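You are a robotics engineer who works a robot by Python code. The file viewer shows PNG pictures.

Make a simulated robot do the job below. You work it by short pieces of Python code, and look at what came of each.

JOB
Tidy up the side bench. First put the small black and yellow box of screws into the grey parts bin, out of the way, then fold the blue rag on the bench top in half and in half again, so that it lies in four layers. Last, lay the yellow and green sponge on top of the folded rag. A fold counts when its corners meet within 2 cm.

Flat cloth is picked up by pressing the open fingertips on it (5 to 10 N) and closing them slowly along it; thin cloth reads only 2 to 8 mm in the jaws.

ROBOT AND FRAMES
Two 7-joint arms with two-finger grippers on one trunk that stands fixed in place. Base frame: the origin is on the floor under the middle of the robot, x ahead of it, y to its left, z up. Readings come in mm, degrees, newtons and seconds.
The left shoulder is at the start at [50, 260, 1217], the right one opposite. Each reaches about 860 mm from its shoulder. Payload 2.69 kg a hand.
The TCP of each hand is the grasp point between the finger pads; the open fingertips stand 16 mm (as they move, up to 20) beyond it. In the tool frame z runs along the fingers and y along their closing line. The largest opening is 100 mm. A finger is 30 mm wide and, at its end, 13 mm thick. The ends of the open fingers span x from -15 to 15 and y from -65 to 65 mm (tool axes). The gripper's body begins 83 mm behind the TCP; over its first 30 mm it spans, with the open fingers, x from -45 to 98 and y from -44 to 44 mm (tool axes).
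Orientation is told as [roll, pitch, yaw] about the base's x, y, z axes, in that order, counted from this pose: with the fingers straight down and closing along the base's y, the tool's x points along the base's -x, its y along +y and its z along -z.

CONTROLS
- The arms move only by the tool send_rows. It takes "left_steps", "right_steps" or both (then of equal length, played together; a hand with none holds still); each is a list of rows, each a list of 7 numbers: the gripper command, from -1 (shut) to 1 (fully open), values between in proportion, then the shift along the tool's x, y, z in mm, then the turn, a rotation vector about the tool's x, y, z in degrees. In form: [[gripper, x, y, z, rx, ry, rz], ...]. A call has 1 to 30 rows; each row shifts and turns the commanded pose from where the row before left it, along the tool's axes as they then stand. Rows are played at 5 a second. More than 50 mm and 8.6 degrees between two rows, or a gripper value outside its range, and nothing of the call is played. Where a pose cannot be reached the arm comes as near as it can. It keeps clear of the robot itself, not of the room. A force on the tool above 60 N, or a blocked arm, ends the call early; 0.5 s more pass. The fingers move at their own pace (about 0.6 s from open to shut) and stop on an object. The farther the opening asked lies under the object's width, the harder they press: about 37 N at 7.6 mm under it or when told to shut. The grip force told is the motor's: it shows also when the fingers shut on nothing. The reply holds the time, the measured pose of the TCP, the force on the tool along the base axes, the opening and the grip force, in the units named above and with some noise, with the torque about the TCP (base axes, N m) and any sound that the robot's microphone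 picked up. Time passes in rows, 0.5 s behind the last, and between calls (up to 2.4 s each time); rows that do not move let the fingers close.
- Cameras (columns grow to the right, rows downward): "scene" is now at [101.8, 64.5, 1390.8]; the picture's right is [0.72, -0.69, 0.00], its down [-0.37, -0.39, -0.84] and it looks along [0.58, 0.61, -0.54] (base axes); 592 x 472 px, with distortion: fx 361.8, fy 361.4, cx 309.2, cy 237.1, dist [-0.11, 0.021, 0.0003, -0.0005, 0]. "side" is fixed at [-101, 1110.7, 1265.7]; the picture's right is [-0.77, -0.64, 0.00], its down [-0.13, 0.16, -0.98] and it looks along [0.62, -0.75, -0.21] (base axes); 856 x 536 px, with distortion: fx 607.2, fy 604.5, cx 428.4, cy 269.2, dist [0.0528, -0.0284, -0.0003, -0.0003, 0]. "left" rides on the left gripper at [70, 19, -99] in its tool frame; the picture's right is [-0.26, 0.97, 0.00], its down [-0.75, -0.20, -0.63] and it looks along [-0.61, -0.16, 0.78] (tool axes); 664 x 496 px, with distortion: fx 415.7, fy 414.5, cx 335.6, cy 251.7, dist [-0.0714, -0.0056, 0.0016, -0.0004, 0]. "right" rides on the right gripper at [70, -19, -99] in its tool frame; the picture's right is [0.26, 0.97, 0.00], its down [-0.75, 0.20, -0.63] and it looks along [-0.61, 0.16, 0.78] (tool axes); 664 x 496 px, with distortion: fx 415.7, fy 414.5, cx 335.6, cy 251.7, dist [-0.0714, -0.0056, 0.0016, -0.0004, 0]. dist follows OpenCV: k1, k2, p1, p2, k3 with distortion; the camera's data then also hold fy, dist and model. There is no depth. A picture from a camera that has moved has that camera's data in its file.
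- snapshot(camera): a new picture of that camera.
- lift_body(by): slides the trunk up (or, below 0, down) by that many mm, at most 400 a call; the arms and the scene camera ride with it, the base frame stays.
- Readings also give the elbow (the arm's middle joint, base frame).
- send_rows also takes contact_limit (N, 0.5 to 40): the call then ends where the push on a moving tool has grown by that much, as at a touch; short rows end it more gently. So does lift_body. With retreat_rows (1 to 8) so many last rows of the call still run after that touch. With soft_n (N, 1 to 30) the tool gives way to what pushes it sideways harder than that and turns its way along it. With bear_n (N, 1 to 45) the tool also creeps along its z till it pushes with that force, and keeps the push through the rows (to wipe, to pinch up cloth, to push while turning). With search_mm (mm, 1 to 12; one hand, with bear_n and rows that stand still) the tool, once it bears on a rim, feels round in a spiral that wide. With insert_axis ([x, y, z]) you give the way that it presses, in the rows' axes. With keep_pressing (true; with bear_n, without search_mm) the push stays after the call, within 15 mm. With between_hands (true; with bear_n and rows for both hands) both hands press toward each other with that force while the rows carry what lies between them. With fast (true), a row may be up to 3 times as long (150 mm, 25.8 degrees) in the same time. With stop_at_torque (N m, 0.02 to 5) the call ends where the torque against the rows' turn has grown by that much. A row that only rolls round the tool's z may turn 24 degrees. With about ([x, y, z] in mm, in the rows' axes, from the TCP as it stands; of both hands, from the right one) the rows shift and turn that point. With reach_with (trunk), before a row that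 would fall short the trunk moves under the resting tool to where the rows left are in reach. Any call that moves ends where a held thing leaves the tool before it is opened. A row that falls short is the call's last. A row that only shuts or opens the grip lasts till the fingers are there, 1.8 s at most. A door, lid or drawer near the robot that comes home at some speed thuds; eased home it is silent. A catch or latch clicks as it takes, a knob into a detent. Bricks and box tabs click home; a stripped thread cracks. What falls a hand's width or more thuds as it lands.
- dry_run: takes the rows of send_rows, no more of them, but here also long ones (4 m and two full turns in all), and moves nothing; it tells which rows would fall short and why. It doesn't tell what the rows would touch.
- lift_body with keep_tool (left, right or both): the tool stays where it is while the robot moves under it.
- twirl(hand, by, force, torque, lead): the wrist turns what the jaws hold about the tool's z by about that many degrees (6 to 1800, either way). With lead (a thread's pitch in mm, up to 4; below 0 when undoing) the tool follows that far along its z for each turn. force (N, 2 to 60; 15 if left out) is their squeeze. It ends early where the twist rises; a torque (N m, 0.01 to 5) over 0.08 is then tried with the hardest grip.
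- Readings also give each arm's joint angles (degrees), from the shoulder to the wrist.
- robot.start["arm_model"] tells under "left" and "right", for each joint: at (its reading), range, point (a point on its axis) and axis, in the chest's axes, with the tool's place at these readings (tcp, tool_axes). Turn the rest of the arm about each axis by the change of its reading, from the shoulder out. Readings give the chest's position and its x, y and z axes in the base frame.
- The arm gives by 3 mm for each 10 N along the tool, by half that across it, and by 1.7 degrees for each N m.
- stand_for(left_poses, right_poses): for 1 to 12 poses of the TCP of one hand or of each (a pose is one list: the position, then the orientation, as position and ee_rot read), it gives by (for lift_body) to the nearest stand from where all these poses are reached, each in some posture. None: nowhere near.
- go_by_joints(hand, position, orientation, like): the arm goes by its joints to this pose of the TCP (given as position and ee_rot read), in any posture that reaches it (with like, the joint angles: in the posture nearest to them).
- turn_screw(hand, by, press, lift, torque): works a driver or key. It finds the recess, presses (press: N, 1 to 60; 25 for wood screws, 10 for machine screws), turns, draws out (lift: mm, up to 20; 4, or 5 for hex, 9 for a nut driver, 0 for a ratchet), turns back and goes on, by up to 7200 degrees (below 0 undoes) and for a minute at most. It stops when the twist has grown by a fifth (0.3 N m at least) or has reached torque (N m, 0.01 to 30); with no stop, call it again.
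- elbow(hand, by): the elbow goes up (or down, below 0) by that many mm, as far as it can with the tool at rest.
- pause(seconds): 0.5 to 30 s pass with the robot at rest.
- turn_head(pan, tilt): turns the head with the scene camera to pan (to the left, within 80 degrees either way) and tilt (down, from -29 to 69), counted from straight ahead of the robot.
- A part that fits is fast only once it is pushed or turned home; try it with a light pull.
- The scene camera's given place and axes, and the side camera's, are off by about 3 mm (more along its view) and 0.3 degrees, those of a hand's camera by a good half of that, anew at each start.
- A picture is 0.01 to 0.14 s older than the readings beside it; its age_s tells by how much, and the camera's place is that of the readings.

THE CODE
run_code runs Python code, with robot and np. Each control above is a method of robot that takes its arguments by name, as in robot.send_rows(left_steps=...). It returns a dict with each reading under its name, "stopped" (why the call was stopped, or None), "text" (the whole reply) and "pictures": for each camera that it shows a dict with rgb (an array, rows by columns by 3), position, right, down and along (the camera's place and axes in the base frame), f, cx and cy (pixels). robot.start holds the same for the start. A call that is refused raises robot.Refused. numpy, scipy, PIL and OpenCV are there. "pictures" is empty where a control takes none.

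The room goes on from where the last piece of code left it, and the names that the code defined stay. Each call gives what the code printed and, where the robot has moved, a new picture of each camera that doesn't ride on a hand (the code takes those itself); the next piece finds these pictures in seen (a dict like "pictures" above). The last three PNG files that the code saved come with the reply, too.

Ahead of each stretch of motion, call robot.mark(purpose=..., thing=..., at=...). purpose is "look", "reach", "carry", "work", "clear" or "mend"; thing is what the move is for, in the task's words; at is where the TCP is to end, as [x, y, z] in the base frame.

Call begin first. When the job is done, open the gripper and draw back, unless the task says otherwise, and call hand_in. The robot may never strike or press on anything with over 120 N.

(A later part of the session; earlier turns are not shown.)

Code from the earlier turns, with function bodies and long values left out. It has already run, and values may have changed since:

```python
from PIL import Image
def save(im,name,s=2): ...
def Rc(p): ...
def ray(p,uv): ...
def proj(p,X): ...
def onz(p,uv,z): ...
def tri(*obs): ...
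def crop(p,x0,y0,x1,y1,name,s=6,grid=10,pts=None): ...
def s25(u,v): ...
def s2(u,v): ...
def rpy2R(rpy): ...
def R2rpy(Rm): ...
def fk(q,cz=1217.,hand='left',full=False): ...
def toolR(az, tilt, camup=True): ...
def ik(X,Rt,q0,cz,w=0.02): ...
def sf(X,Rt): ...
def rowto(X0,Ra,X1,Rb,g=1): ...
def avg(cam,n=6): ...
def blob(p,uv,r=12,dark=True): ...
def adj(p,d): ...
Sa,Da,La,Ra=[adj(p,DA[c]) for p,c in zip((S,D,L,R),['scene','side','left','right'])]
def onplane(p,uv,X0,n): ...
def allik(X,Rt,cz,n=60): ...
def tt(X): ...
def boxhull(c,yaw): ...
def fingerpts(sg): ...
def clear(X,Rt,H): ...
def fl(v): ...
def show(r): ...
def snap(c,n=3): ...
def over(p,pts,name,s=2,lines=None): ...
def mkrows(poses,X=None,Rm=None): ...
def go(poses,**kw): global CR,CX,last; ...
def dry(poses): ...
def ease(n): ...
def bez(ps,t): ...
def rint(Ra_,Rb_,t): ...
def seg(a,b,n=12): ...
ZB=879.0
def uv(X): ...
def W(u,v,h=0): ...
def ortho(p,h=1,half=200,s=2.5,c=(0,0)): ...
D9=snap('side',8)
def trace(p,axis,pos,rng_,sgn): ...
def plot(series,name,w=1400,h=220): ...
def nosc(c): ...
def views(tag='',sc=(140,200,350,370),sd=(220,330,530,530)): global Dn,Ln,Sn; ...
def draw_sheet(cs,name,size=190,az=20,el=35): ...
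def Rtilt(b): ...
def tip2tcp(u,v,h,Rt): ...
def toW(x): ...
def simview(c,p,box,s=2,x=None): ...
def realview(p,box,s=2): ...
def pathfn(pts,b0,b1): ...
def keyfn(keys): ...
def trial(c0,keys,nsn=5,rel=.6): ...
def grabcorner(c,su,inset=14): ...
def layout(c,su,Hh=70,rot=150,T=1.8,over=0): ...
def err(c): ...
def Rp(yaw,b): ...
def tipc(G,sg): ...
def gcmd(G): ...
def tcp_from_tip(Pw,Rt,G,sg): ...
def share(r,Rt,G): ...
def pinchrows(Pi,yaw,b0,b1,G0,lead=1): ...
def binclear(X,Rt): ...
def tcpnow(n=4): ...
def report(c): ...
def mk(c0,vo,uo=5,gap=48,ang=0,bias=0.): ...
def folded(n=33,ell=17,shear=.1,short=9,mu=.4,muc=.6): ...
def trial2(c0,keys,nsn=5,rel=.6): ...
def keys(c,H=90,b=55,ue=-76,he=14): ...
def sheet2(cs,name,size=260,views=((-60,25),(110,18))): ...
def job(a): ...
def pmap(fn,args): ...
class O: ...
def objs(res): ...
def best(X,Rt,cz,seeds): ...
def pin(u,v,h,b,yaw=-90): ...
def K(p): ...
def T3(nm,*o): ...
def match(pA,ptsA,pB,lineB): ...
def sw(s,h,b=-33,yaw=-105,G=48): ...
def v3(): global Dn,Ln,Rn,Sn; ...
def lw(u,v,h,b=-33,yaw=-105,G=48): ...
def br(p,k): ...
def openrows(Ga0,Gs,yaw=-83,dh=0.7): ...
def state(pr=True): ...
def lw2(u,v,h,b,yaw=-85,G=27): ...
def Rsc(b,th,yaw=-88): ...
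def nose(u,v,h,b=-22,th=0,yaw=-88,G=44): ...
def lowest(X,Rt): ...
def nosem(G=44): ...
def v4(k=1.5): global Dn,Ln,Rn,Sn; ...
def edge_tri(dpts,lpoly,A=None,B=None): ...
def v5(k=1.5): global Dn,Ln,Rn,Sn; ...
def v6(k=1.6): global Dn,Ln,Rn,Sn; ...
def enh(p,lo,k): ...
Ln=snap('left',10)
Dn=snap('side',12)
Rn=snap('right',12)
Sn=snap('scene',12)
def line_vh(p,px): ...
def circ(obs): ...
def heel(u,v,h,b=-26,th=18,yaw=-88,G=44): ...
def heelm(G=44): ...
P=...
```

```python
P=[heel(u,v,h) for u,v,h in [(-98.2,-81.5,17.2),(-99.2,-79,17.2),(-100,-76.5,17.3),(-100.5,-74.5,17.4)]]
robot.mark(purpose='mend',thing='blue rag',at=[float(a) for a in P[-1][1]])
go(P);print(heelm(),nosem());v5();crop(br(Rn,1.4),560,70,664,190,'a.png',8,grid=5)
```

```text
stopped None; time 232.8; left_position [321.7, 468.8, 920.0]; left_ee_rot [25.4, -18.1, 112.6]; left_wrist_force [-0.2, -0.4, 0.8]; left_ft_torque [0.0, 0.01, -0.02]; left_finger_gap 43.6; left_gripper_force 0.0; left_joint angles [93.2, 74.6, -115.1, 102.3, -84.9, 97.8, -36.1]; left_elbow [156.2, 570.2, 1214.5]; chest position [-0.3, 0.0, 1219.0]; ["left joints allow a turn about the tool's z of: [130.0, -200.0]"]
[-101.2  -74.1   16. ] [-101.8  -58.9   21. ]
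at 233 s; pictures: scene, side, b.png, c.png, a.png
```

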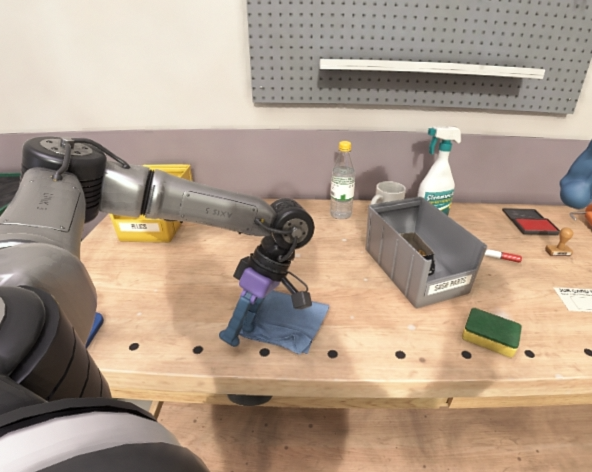

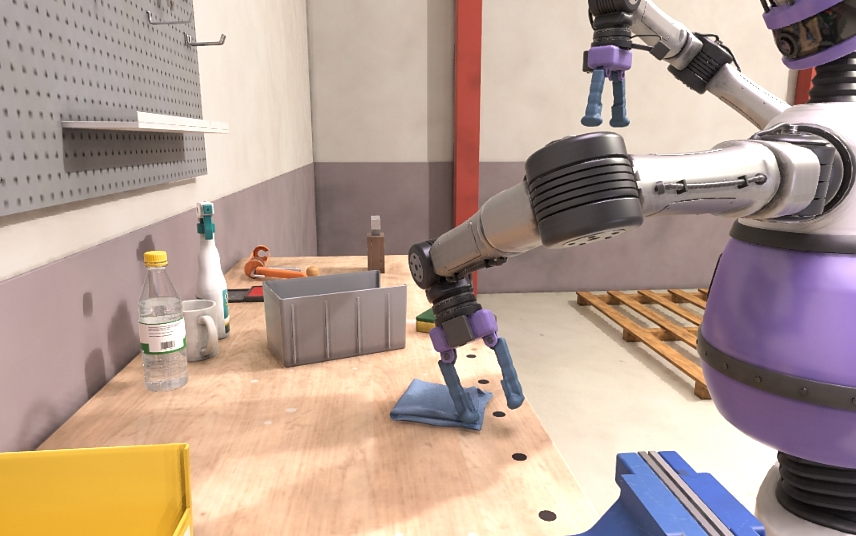

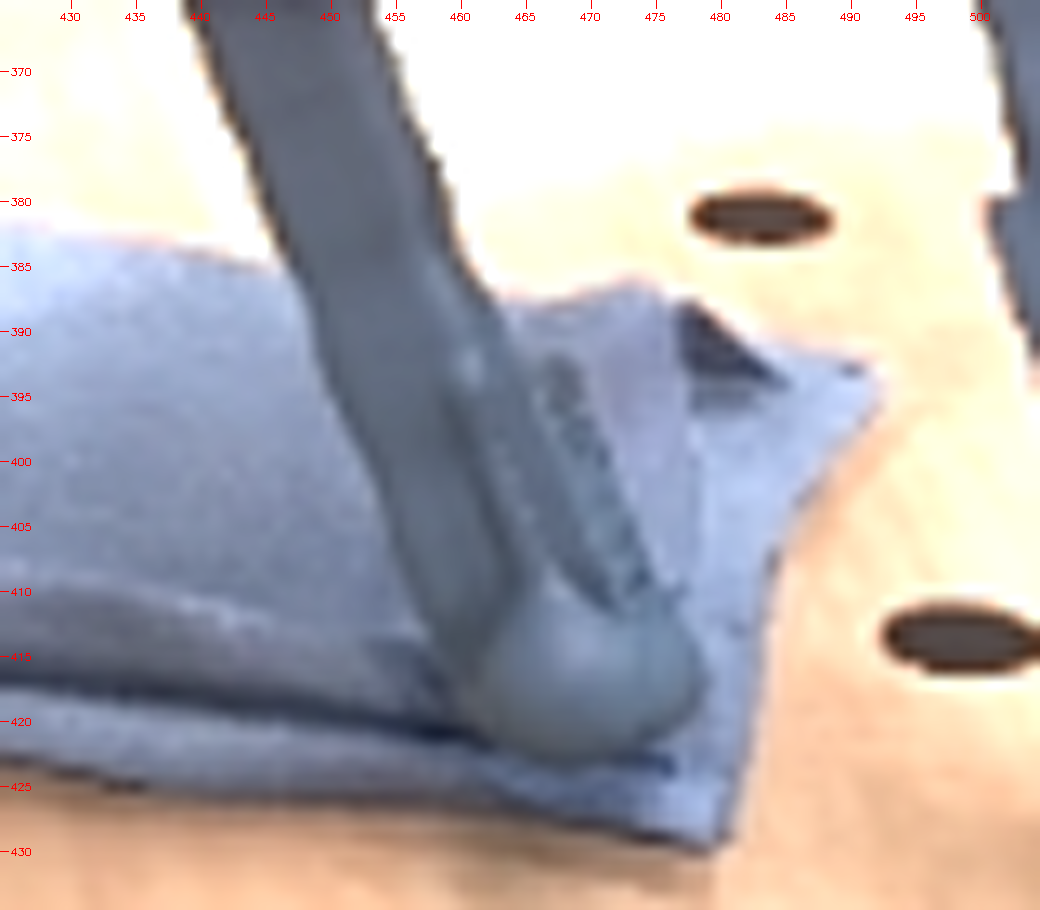

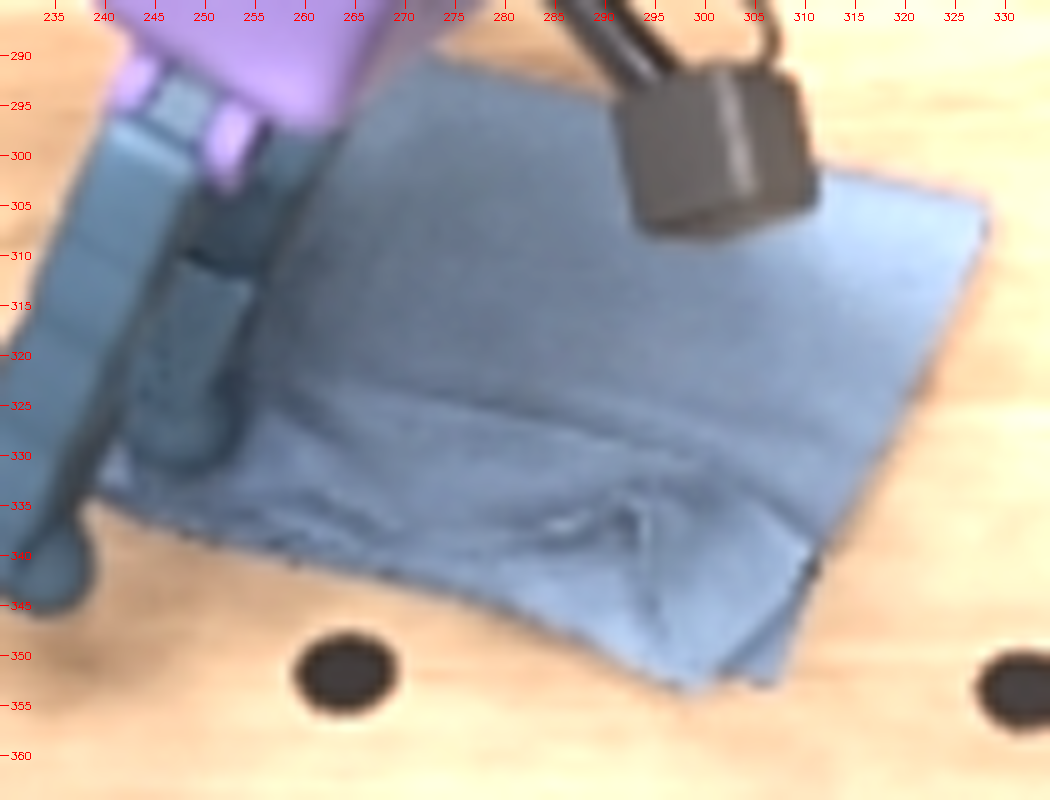

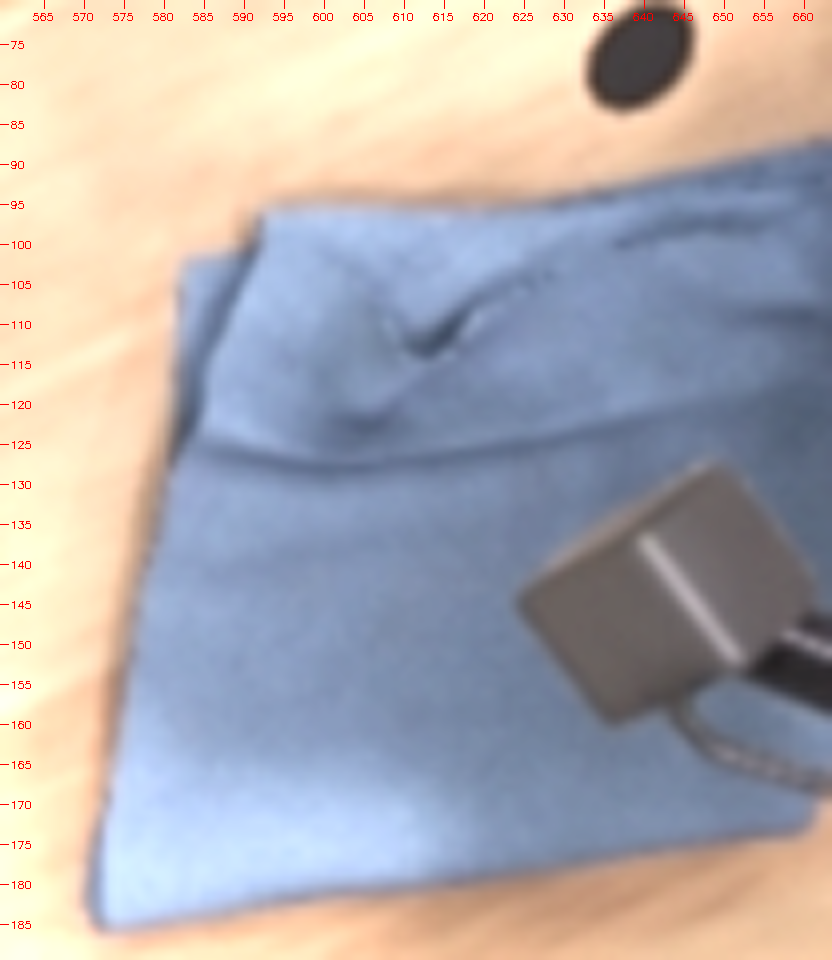

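```python
P=[heel(u,v,h,-26,th) for u,v,h,th in [(-100.5,-74.5,16.5,13),(-100.5,-74.5,15.3,7),(-100.5,-74.5,14,2),(-100.5,-74.5,12.5,0),(-100.5,-74.5,11.3,0)]]
robot.mark(purpose='work',thing='blue rag',at=[float(a) for a in P[-1][1]])
go(P,contact_limit=4);print(heelm(),nosem());v5();crop(br(Ln,1.5),100,20,400,370,'a.png',3,grid=10)
```

```text
stopped None; time 234.1; left_position [320.1, 476.7, 914.3]; left_ee_rot [25.9, 0.1, 112.5]; left_wrist_force [0.2, -0.4, 0.3]; left_ft_torque [0.01, -0.02, 0.02]; left_finger_gap 43.6; left_gripper_force 0.0; left_joint angles [91.4, 82.4, -112.4, 99.9, -77.1, 89.5, -52.4]; left_elbow [110.8, 583.7, 1213.6]; chest position [-0.4, 0.1, 1219.0]; ["left joints allow a turn about the tool's z of: [120.0, -220.0]"]
[-99.9 -74.   11.4] [-100.4  -58.    11.4]
at 234 s; pictures: scene, side, b.png, c.png, a.png
```

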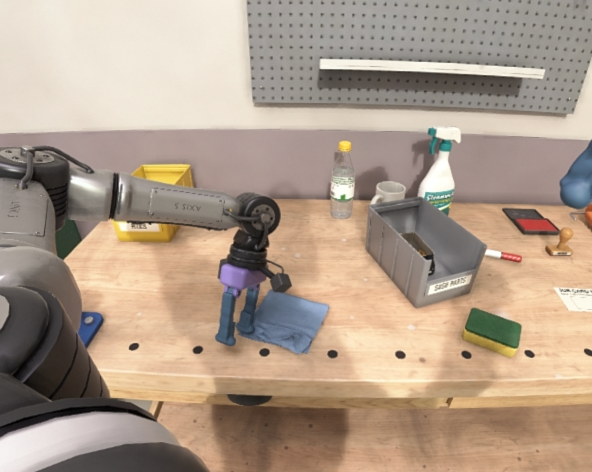

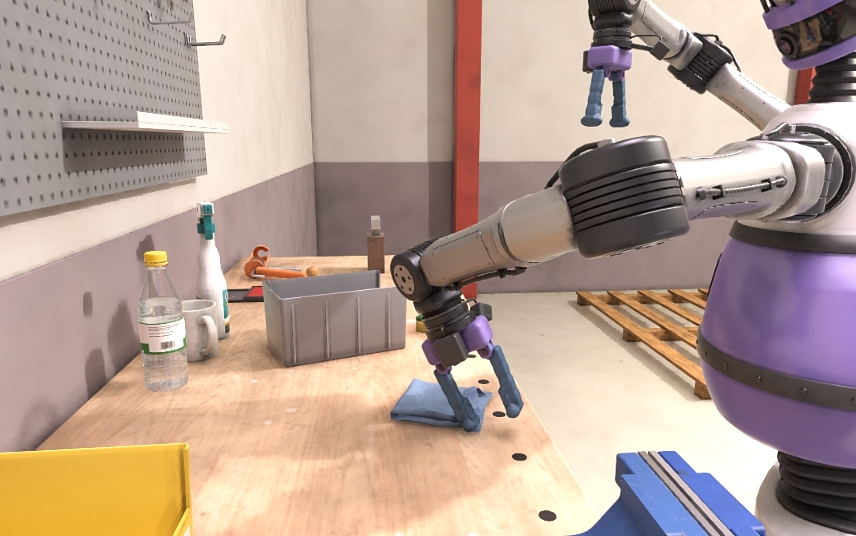

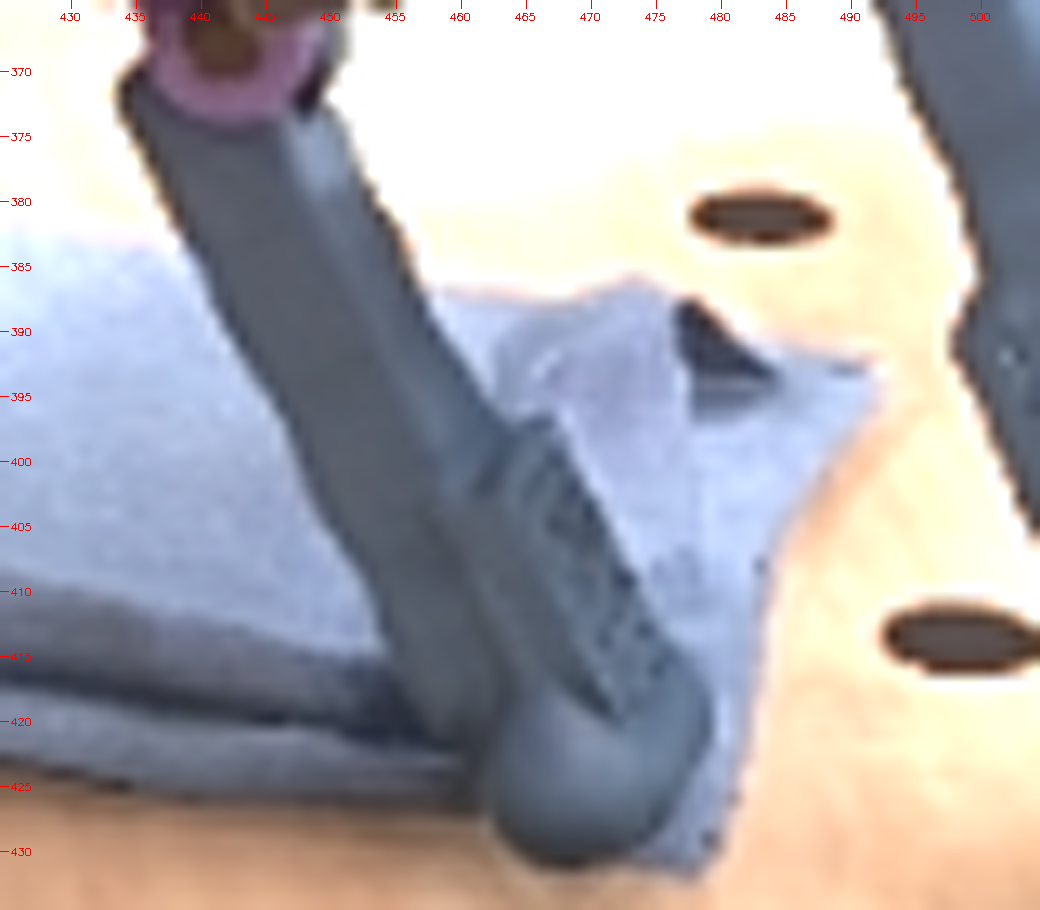

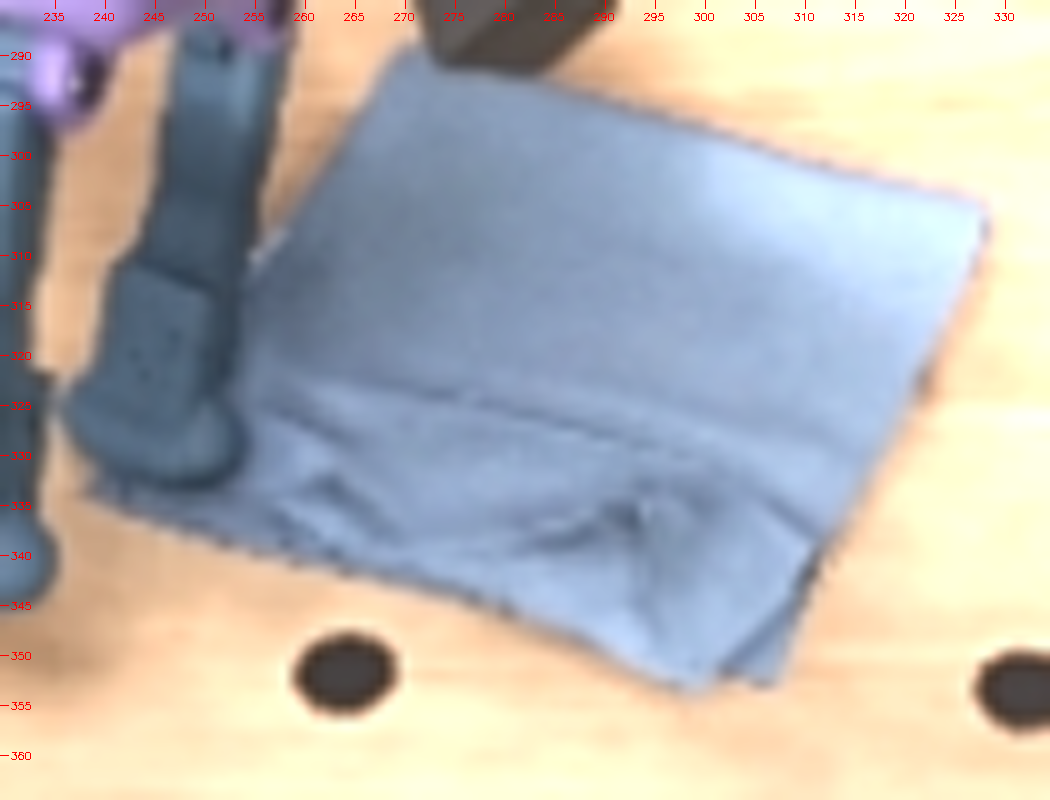

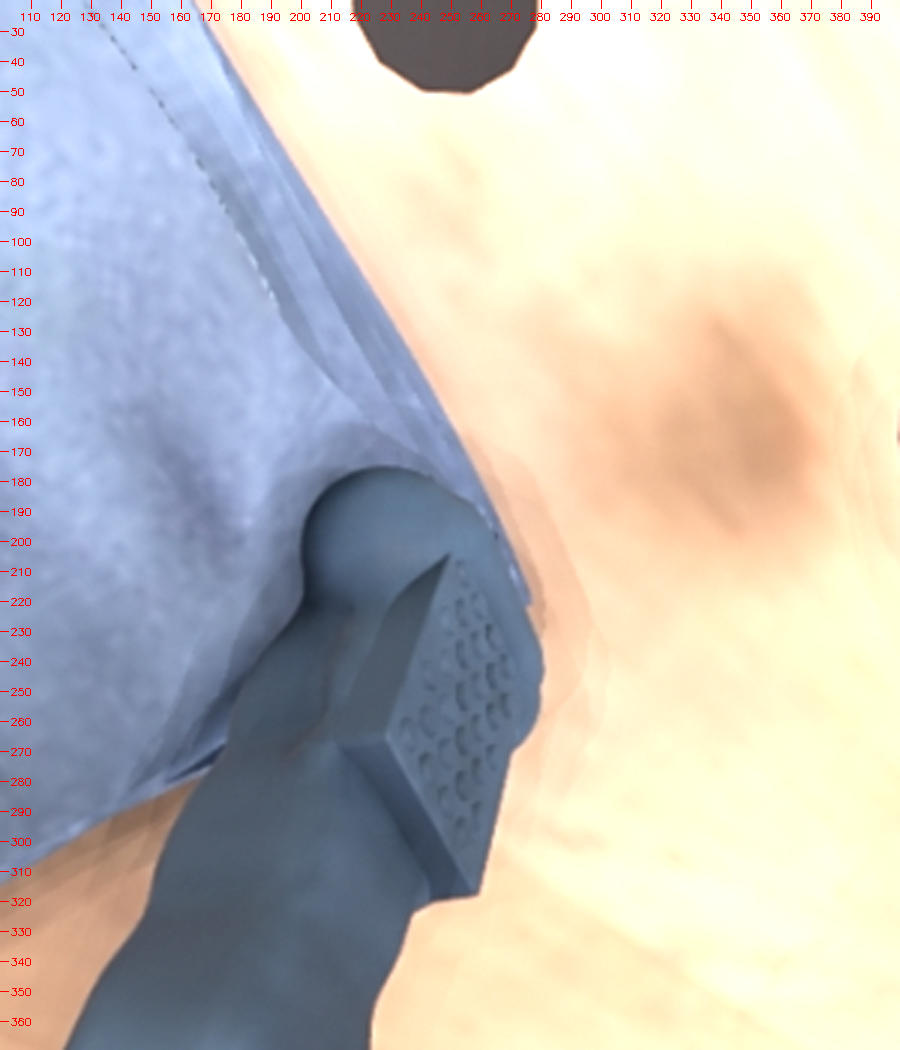

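```python
P=[heel(u,v,h,b,0) for u,v,h,b in [(-100.5,-74.5,15,-26),(-100,-76,23,-26),(-97,-84,34,-26),(-90,-101,44,-25),(-80,-125,50,-23.5),(-70,-150,52,-22),(-62,-170,52,-21)]]
robot.mark(purpose='clear',thing='blue rag',at=[float(a) for a in P[-1][1]])
go(P);print(heelm());v3()
```

```text
stopped None; time 236.0; left_position [388.2, 400.3, 952.8]; left_ee_rot [21.3, 0.0, 112.5]; left_wrist_force [-0.4, 0.7, 0.5]; left_ft_torque [0.0, -0.02, -0.01]; left_finger_gap 43.6; left_gripper_force 0.1; left_joint angles [96.2, 70.4, -110.4, 100.5, -73.9, 88.8, -40.1]; left_elbow [178.9, 564.2, 1224.5]; chest position [0.1, 0.7, 1219.3]; ["left joints allow a turn about the tool's z of: [130.0, -210.0]"]
[ -61.  -169.3   51.7]
at 236 s; pictures: scene, side, a.png, b.png, c.png
```

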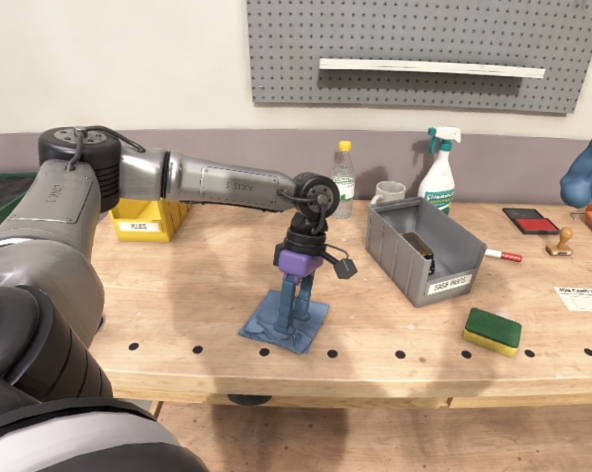

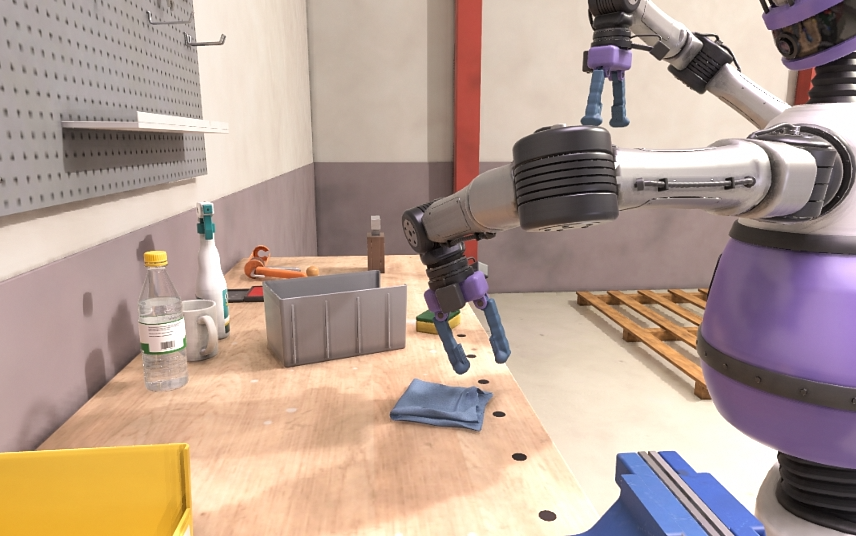

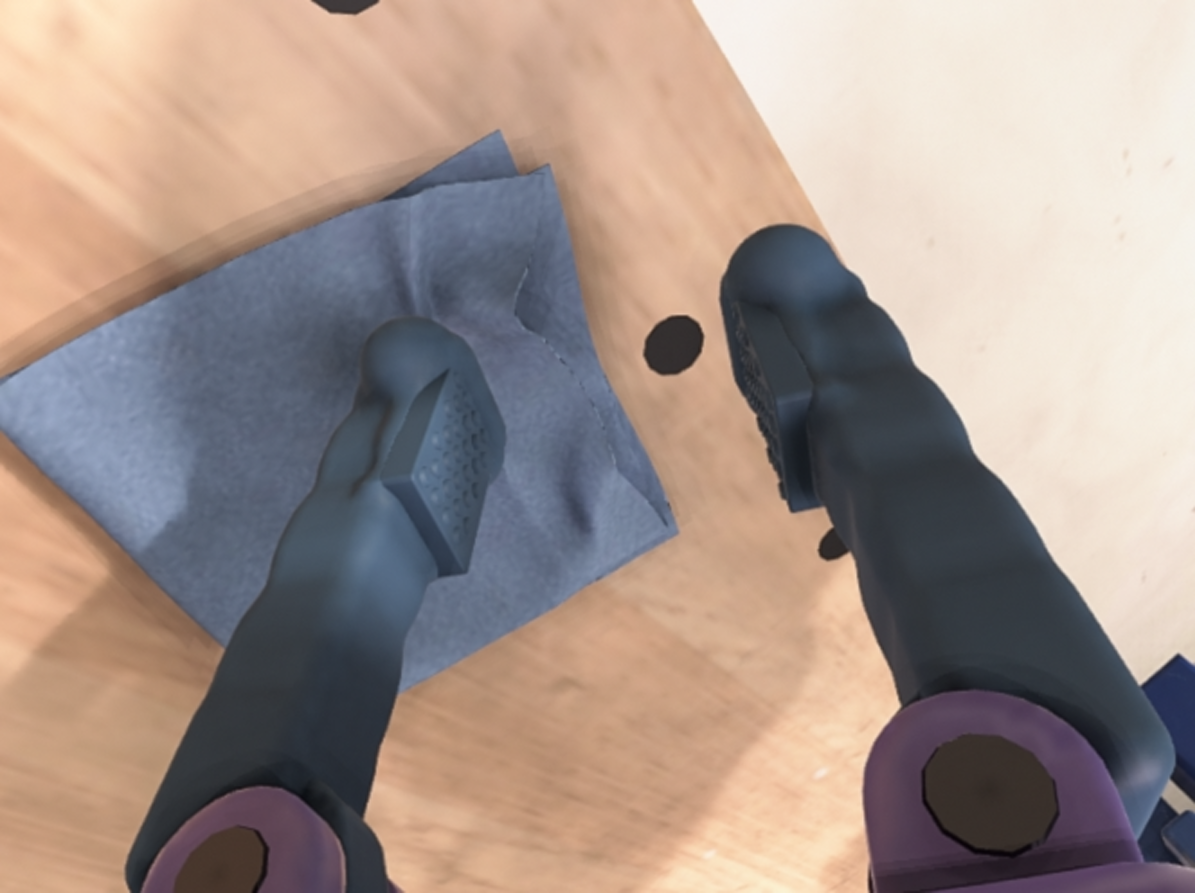

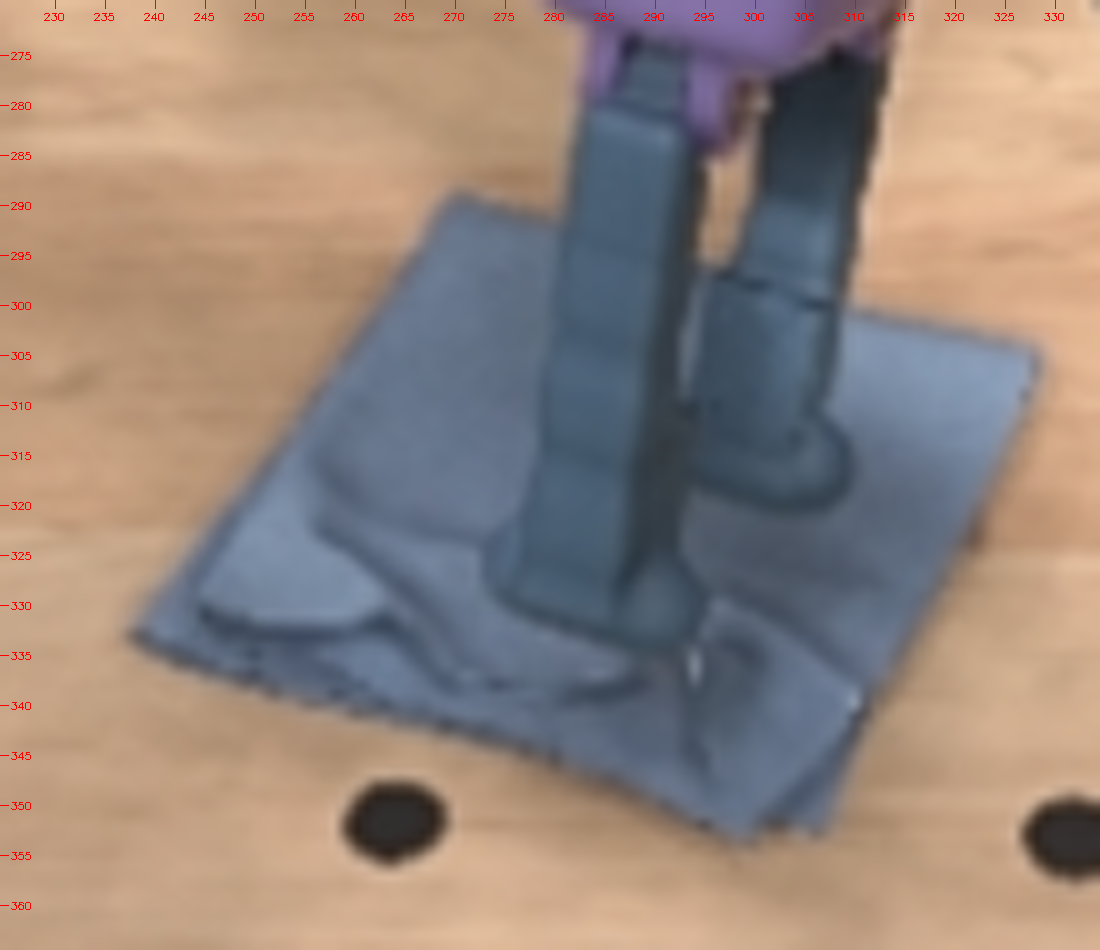

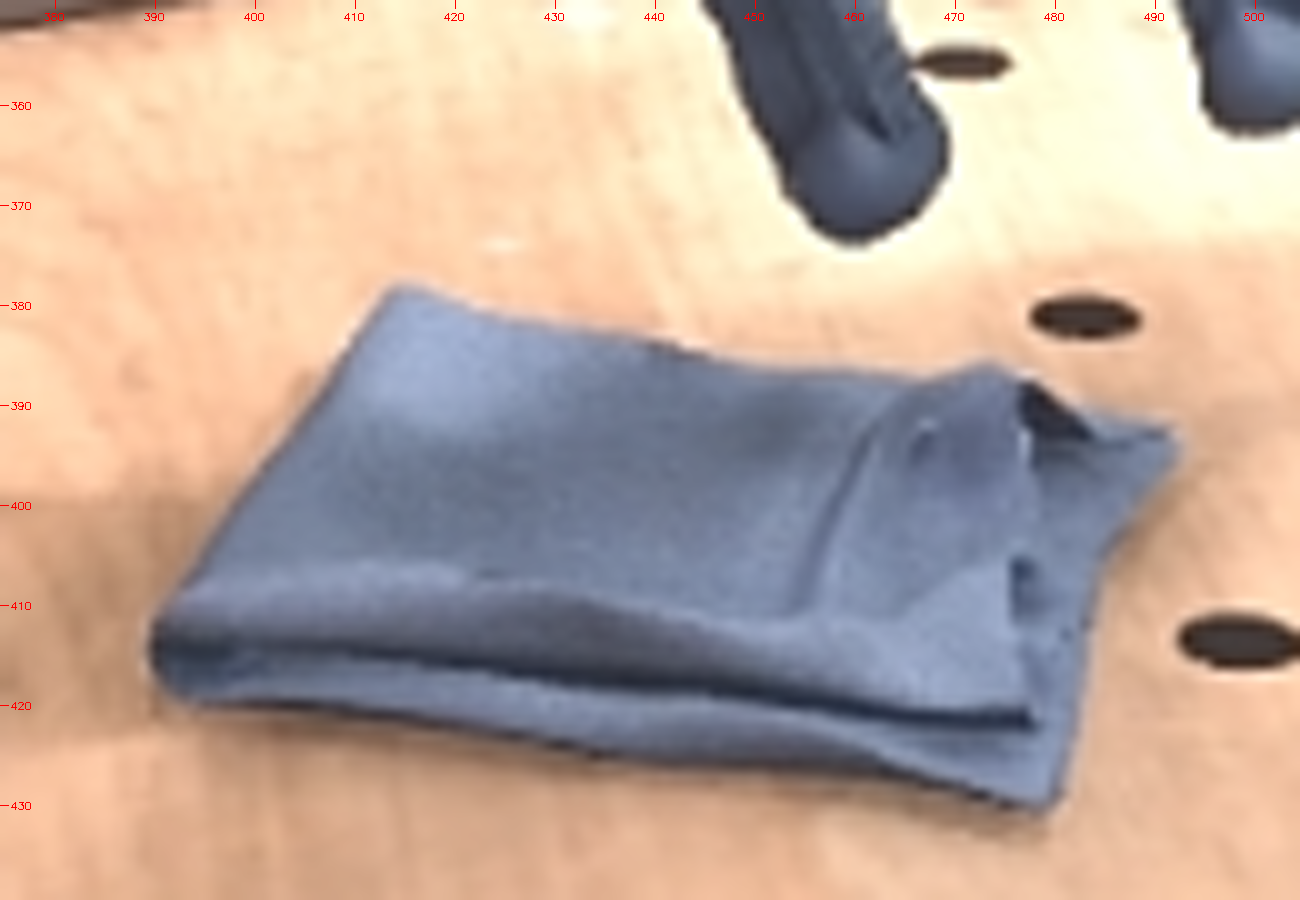

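```python
Ln=snap('left',10);Dn=snap('side',12);Sn=snap('scene',12)
crop(br(Ln,1.5),200,55,400,320,'a.png',4,grid=10)
crop(br(Dn,1.4),445,378,500,437,'b.png',17,grid=5)
crop(br(Sn,1.5),230,312,280,348,'c.png',22,grid=5)
```

```text
at 236 s; pictures: a.png, b.png, c.png
```

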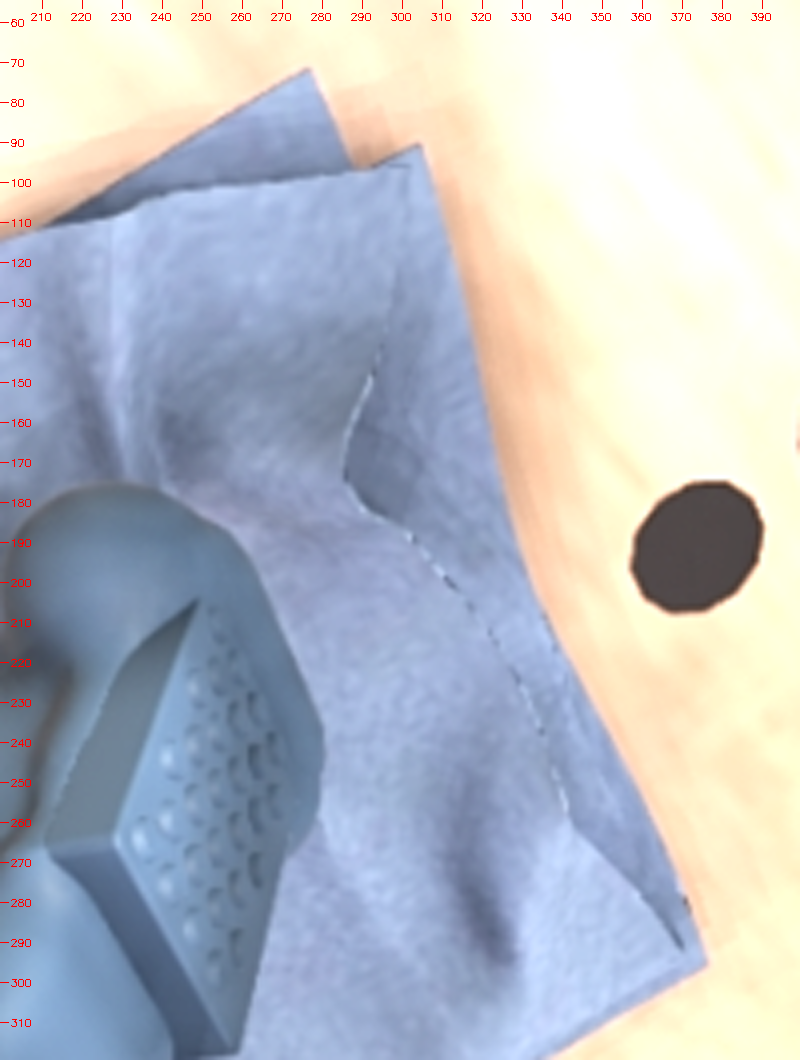

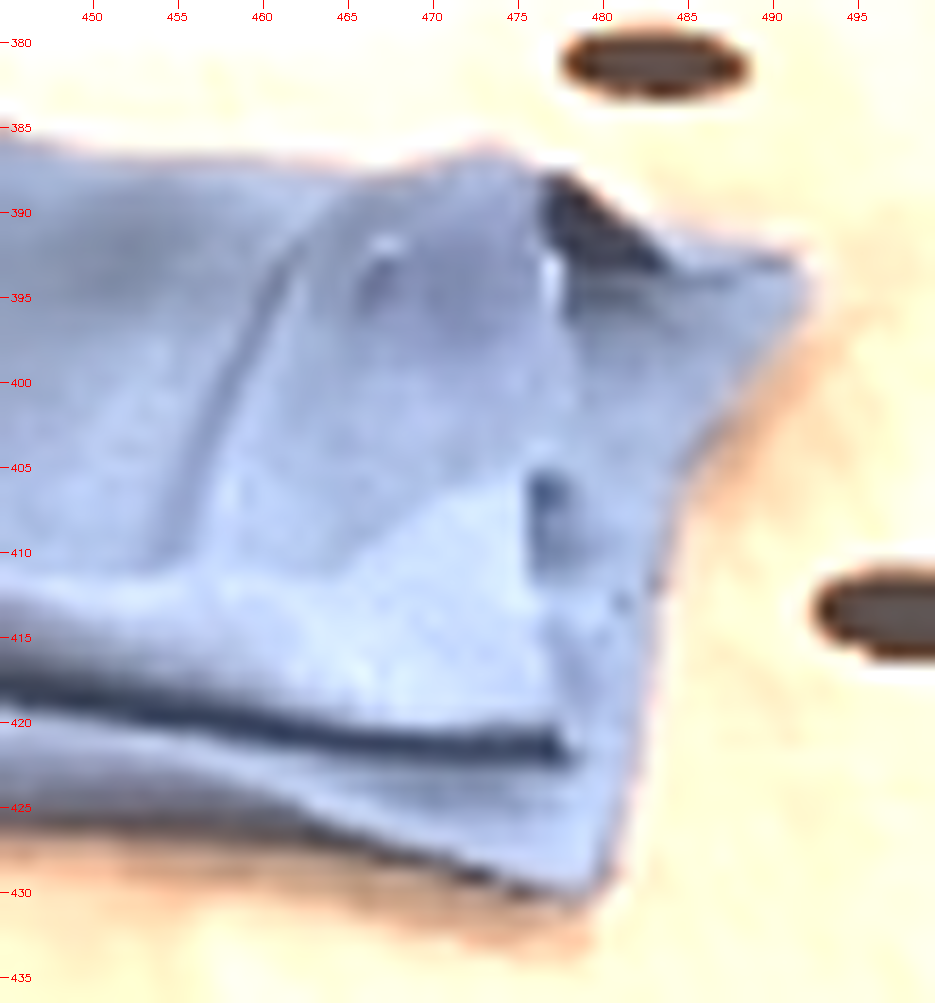

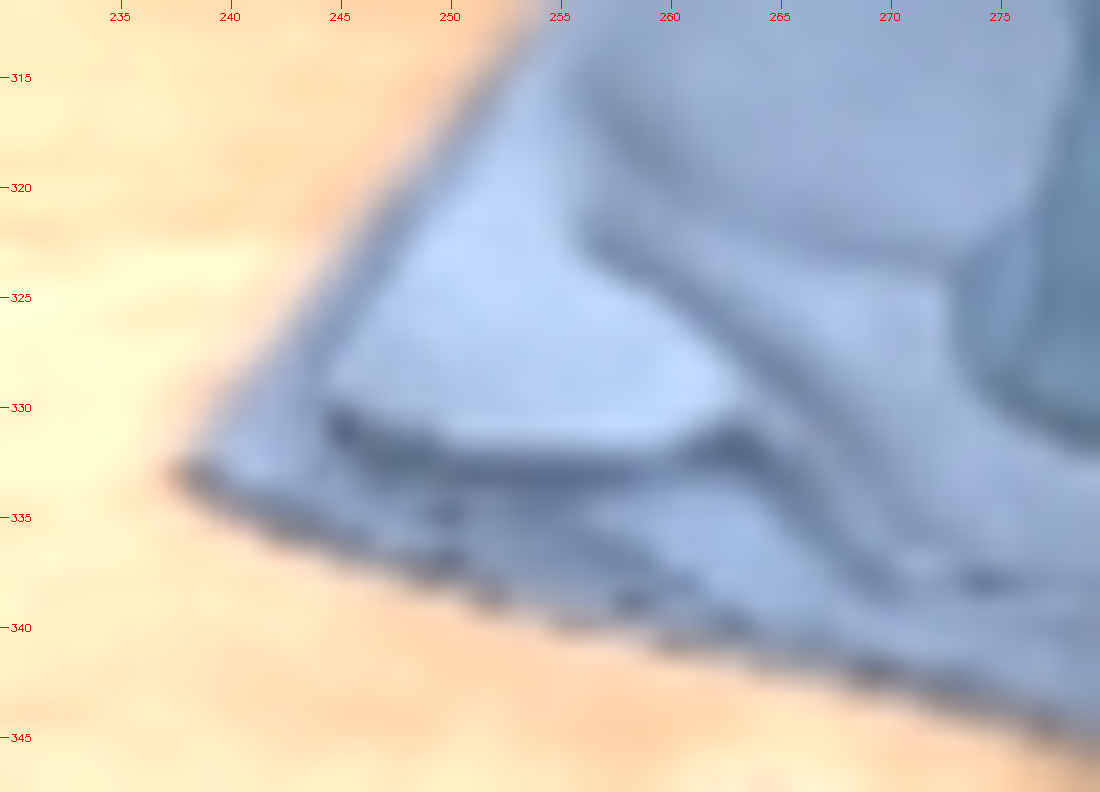

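```python
a=T3('Flow',(Dn,(491,392.5)),(Ln,(302,95.7)))
b_=onz(Ln,(304.5,90),ZB+2.5);c_=onz(Ln,(276.8,71.3),ZB+0.6);print('Ftop',np.round(uv(b_),1),'Nlow',np.round(uv(c_),1))
t1=T3('tubeflap',(Dn,(477.7,420.3)),(Ln,(370,292.5)),(Sn,(244.2,330)))
t2=T3('tubenear',(Dn,(479.3,430.3)),(Ln,(376.3,295.5)),(Sn,(237.2,333)))
print('tube dist',np.linalg.norm(t1-t2),'Flow-Nlow',np.linalg.norm(a-c_),'Ftop-Nlow',np.linalg.norm(b_-c_))
T3('mitre',(Dn,(476,405)),(Ln,(341.5,260)),(Sn,(263,330)))
T3('wave',(Dn,(477,387.7)),(Ln,(285.5,173)))
for px in [(0,221),(224,385)]: print(np.round(uv(onz(Ln,px,ZB+6)),1))
print('fold ends',np.round(uv(onz(Sn,(328.5,304.5),ZB+4)),1),np.round(uv(onz(Sn,(270,288.5),ZB+14)),1))
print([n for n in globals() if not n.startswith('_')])
```

```text
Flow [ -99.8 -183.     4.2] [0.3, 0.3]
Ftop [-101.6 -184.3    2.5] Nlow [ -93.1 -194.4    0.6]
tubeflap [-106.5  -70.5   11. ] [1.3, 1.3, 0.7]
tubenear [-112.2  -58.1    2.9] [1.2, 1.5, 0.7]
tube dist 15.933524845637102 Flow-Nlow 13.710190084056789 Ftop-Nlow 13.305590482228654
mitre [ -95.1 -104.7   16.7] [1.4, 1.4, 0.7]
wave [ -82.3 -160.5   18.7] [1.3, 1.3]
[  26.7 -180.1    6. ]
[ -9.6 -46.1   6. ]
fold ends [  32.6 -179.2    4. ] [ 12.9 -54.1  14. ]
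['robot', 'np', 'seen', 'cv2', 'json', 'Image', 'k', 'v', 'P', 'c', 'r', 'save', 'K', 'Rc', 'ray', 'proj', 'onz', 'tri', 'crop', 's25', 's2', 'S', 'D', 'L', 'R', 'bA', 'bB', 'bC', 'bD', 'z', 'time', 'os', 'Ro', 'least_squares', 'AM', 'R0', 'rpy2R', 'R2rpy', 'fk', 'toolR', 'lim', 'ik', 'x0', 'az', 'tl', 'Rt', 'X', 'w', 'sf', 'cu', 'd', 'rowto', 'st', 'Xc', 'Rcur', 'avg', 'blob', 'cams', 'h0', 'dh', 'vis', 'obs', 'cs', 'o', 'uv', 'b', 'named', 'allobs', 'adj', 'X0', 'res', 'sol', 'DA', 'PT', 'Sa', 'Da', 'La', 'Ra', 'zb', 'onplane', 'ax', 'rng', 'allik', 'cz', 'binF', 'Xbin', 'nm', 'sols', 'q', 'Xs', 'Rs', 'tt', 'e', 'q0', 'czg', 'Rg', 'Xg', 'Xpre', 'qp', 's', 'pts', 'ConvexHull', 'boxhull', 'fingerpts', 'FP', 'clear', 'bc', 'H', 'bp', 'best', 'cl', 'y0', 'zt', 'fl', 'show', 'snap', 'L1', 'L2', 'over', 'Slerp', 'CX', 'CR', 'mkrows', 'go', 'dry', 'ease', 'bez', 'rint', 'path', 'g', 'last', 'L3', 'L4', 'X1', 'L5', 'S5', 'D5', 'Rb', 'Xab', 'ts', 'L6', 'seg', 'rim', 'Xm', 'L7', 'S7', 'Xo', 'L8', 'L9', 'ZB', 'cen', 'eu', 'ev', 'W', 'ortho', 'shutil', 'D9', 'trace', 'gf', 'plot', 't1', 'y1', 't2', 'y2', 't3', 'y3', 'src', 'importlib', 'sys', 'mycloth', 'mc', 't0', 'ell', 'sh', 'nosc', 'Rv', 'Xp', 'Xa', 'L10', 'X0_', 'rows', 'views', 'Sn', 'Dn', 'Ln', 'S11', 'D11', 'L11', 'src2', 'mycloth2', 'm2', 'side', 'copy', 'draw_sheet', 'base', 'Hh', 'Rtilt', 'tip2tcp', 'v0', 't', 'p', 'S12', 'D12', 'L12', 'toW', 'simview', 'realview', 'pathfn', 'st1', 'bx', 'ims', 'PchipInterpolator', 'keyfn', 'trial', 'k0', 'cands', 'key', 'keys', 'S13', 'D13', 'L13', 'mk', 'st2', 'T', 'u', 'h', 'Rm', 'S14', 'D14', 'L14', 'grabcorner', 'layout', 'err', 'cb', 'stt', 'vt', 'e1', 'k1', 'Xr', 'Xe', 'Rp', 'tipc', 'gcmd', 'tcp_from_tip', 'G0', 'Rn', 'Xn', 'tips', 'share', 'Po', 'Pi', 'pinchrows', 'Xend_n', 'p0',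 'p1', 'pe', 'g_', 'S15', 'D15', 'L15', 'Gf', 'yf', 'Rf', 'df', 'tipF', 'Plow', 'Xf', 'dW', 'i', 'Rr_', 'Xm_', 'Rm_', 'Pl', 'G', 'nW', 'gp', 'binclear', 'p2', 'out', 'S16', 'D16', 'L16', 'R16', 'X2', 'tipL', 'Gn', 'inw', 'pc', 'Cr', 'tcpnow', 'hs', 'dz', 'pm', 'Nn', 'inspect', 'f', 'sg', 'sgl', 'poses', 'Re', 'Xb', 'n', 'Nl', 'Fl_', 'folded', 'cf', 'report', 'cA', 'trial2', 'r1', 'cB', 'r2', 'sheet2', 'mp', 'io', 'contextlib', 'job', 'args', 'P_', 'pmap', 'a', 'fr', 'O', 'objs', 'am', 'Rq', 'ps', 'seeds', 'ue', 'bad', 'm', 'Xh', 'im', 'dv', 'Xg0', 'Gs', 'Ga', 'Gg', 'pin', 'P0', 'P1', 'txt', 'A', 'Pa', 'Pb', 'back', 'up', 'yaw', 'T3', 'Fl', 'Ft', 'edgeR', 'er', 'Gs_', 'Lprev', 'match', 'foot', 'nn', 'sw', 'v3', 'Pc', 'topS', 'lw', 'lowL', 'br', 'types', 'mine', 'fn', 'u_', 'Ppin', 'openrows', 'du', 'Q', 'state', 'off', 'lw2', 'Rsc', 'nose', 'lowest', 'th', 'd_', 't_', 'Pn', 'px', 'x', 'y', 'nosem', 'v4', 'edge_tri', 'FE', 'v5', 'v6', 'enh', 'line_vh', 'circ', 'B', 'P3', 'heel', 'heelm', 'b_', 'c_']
at 236 s; pictures: none, as the robot has not moved
```

```python
for n in ('cs','Nl','Nn','Fl_','Fl','Ft','Cr','Xend_n','state','base'):
    v=globals().get(n)
    try:
        arr=np.array(v,float);print(n,arr.shape,np.round(arr,1) if arr.size<20 else '')
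    except Exception as e: print(n,type(v),str(v)[:300])
for n in ('Sa','Da','D9','S7','D16','S16','L16','Lprev'): print(n,type(globals()[n]), globals()[n]['position'] if isinstance(globals()[n],dict) else '')
Image.fromarray(ortho(Sa,0.5,230,2.2)).save('a.png');Image.fromarray(ortho(D9,0.5,230,2.2)).save('b.png')
```

```text
cs <class 'list'> [<mycloth2.Cloth2 object at 0x7f781ae7e350>, <mycloth2.Cloth2 object at 0x7f781ae7f110>, <mycloth2.Cloth2 object at 0x7f781ae7f250>, <mycloth2.Cloth2 object at 0x7f781ae7f390>]
Nl (3,) [390.5 365.7 879.7]
Nn (3,) [-121.9 -169.8    2.3]
Fl_ (3,) [600.7 468.9 879.7]
Fl (3,) [441.6 391.  884. ]
Ft (3,) [379.6 372.8 883.5]
Cr (3, 3) [[-0.3  1.   0. ]
 [-0.8 -0.2 -0.6]
 [-0.6 -0.2  0.8]]
Xend_n (3,) [348.  413.1 894. ]
state <class 'function'> <function state at 0x7f781ab10900>
base <class 'dict'> {10: <mycloth2.Cloth2 object at 0x7f781ae7f610>, 15: <mycloth2.Cloth2 object at 0x7f781ae7f750>, 21: <mycloth2.Cloth2 object at 0x7f782b9e6d50>}
Sa <class 'dict'> [ 101.    64.  1390.3]
Da <class 'dict'> [-100.9 1112.3 1264.2]
D9 <class 'dict'> [-100.9 1112.3 1264.2]
S7 <class 'dict'> [ 101.4   64.2 1239.9]
D16 <class 'dict'> [-100.9 1112.3 1264.2]
S16 <class 'dict'> [ 101.1   63.9 1392.8]
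L16 <class 'dict'> [ 642.8  524.1 1048.7]
Lprev <class 'dict'> [ 402.2  428.3 1044.7]
at 236 s; pictures: a.png, b.png
```

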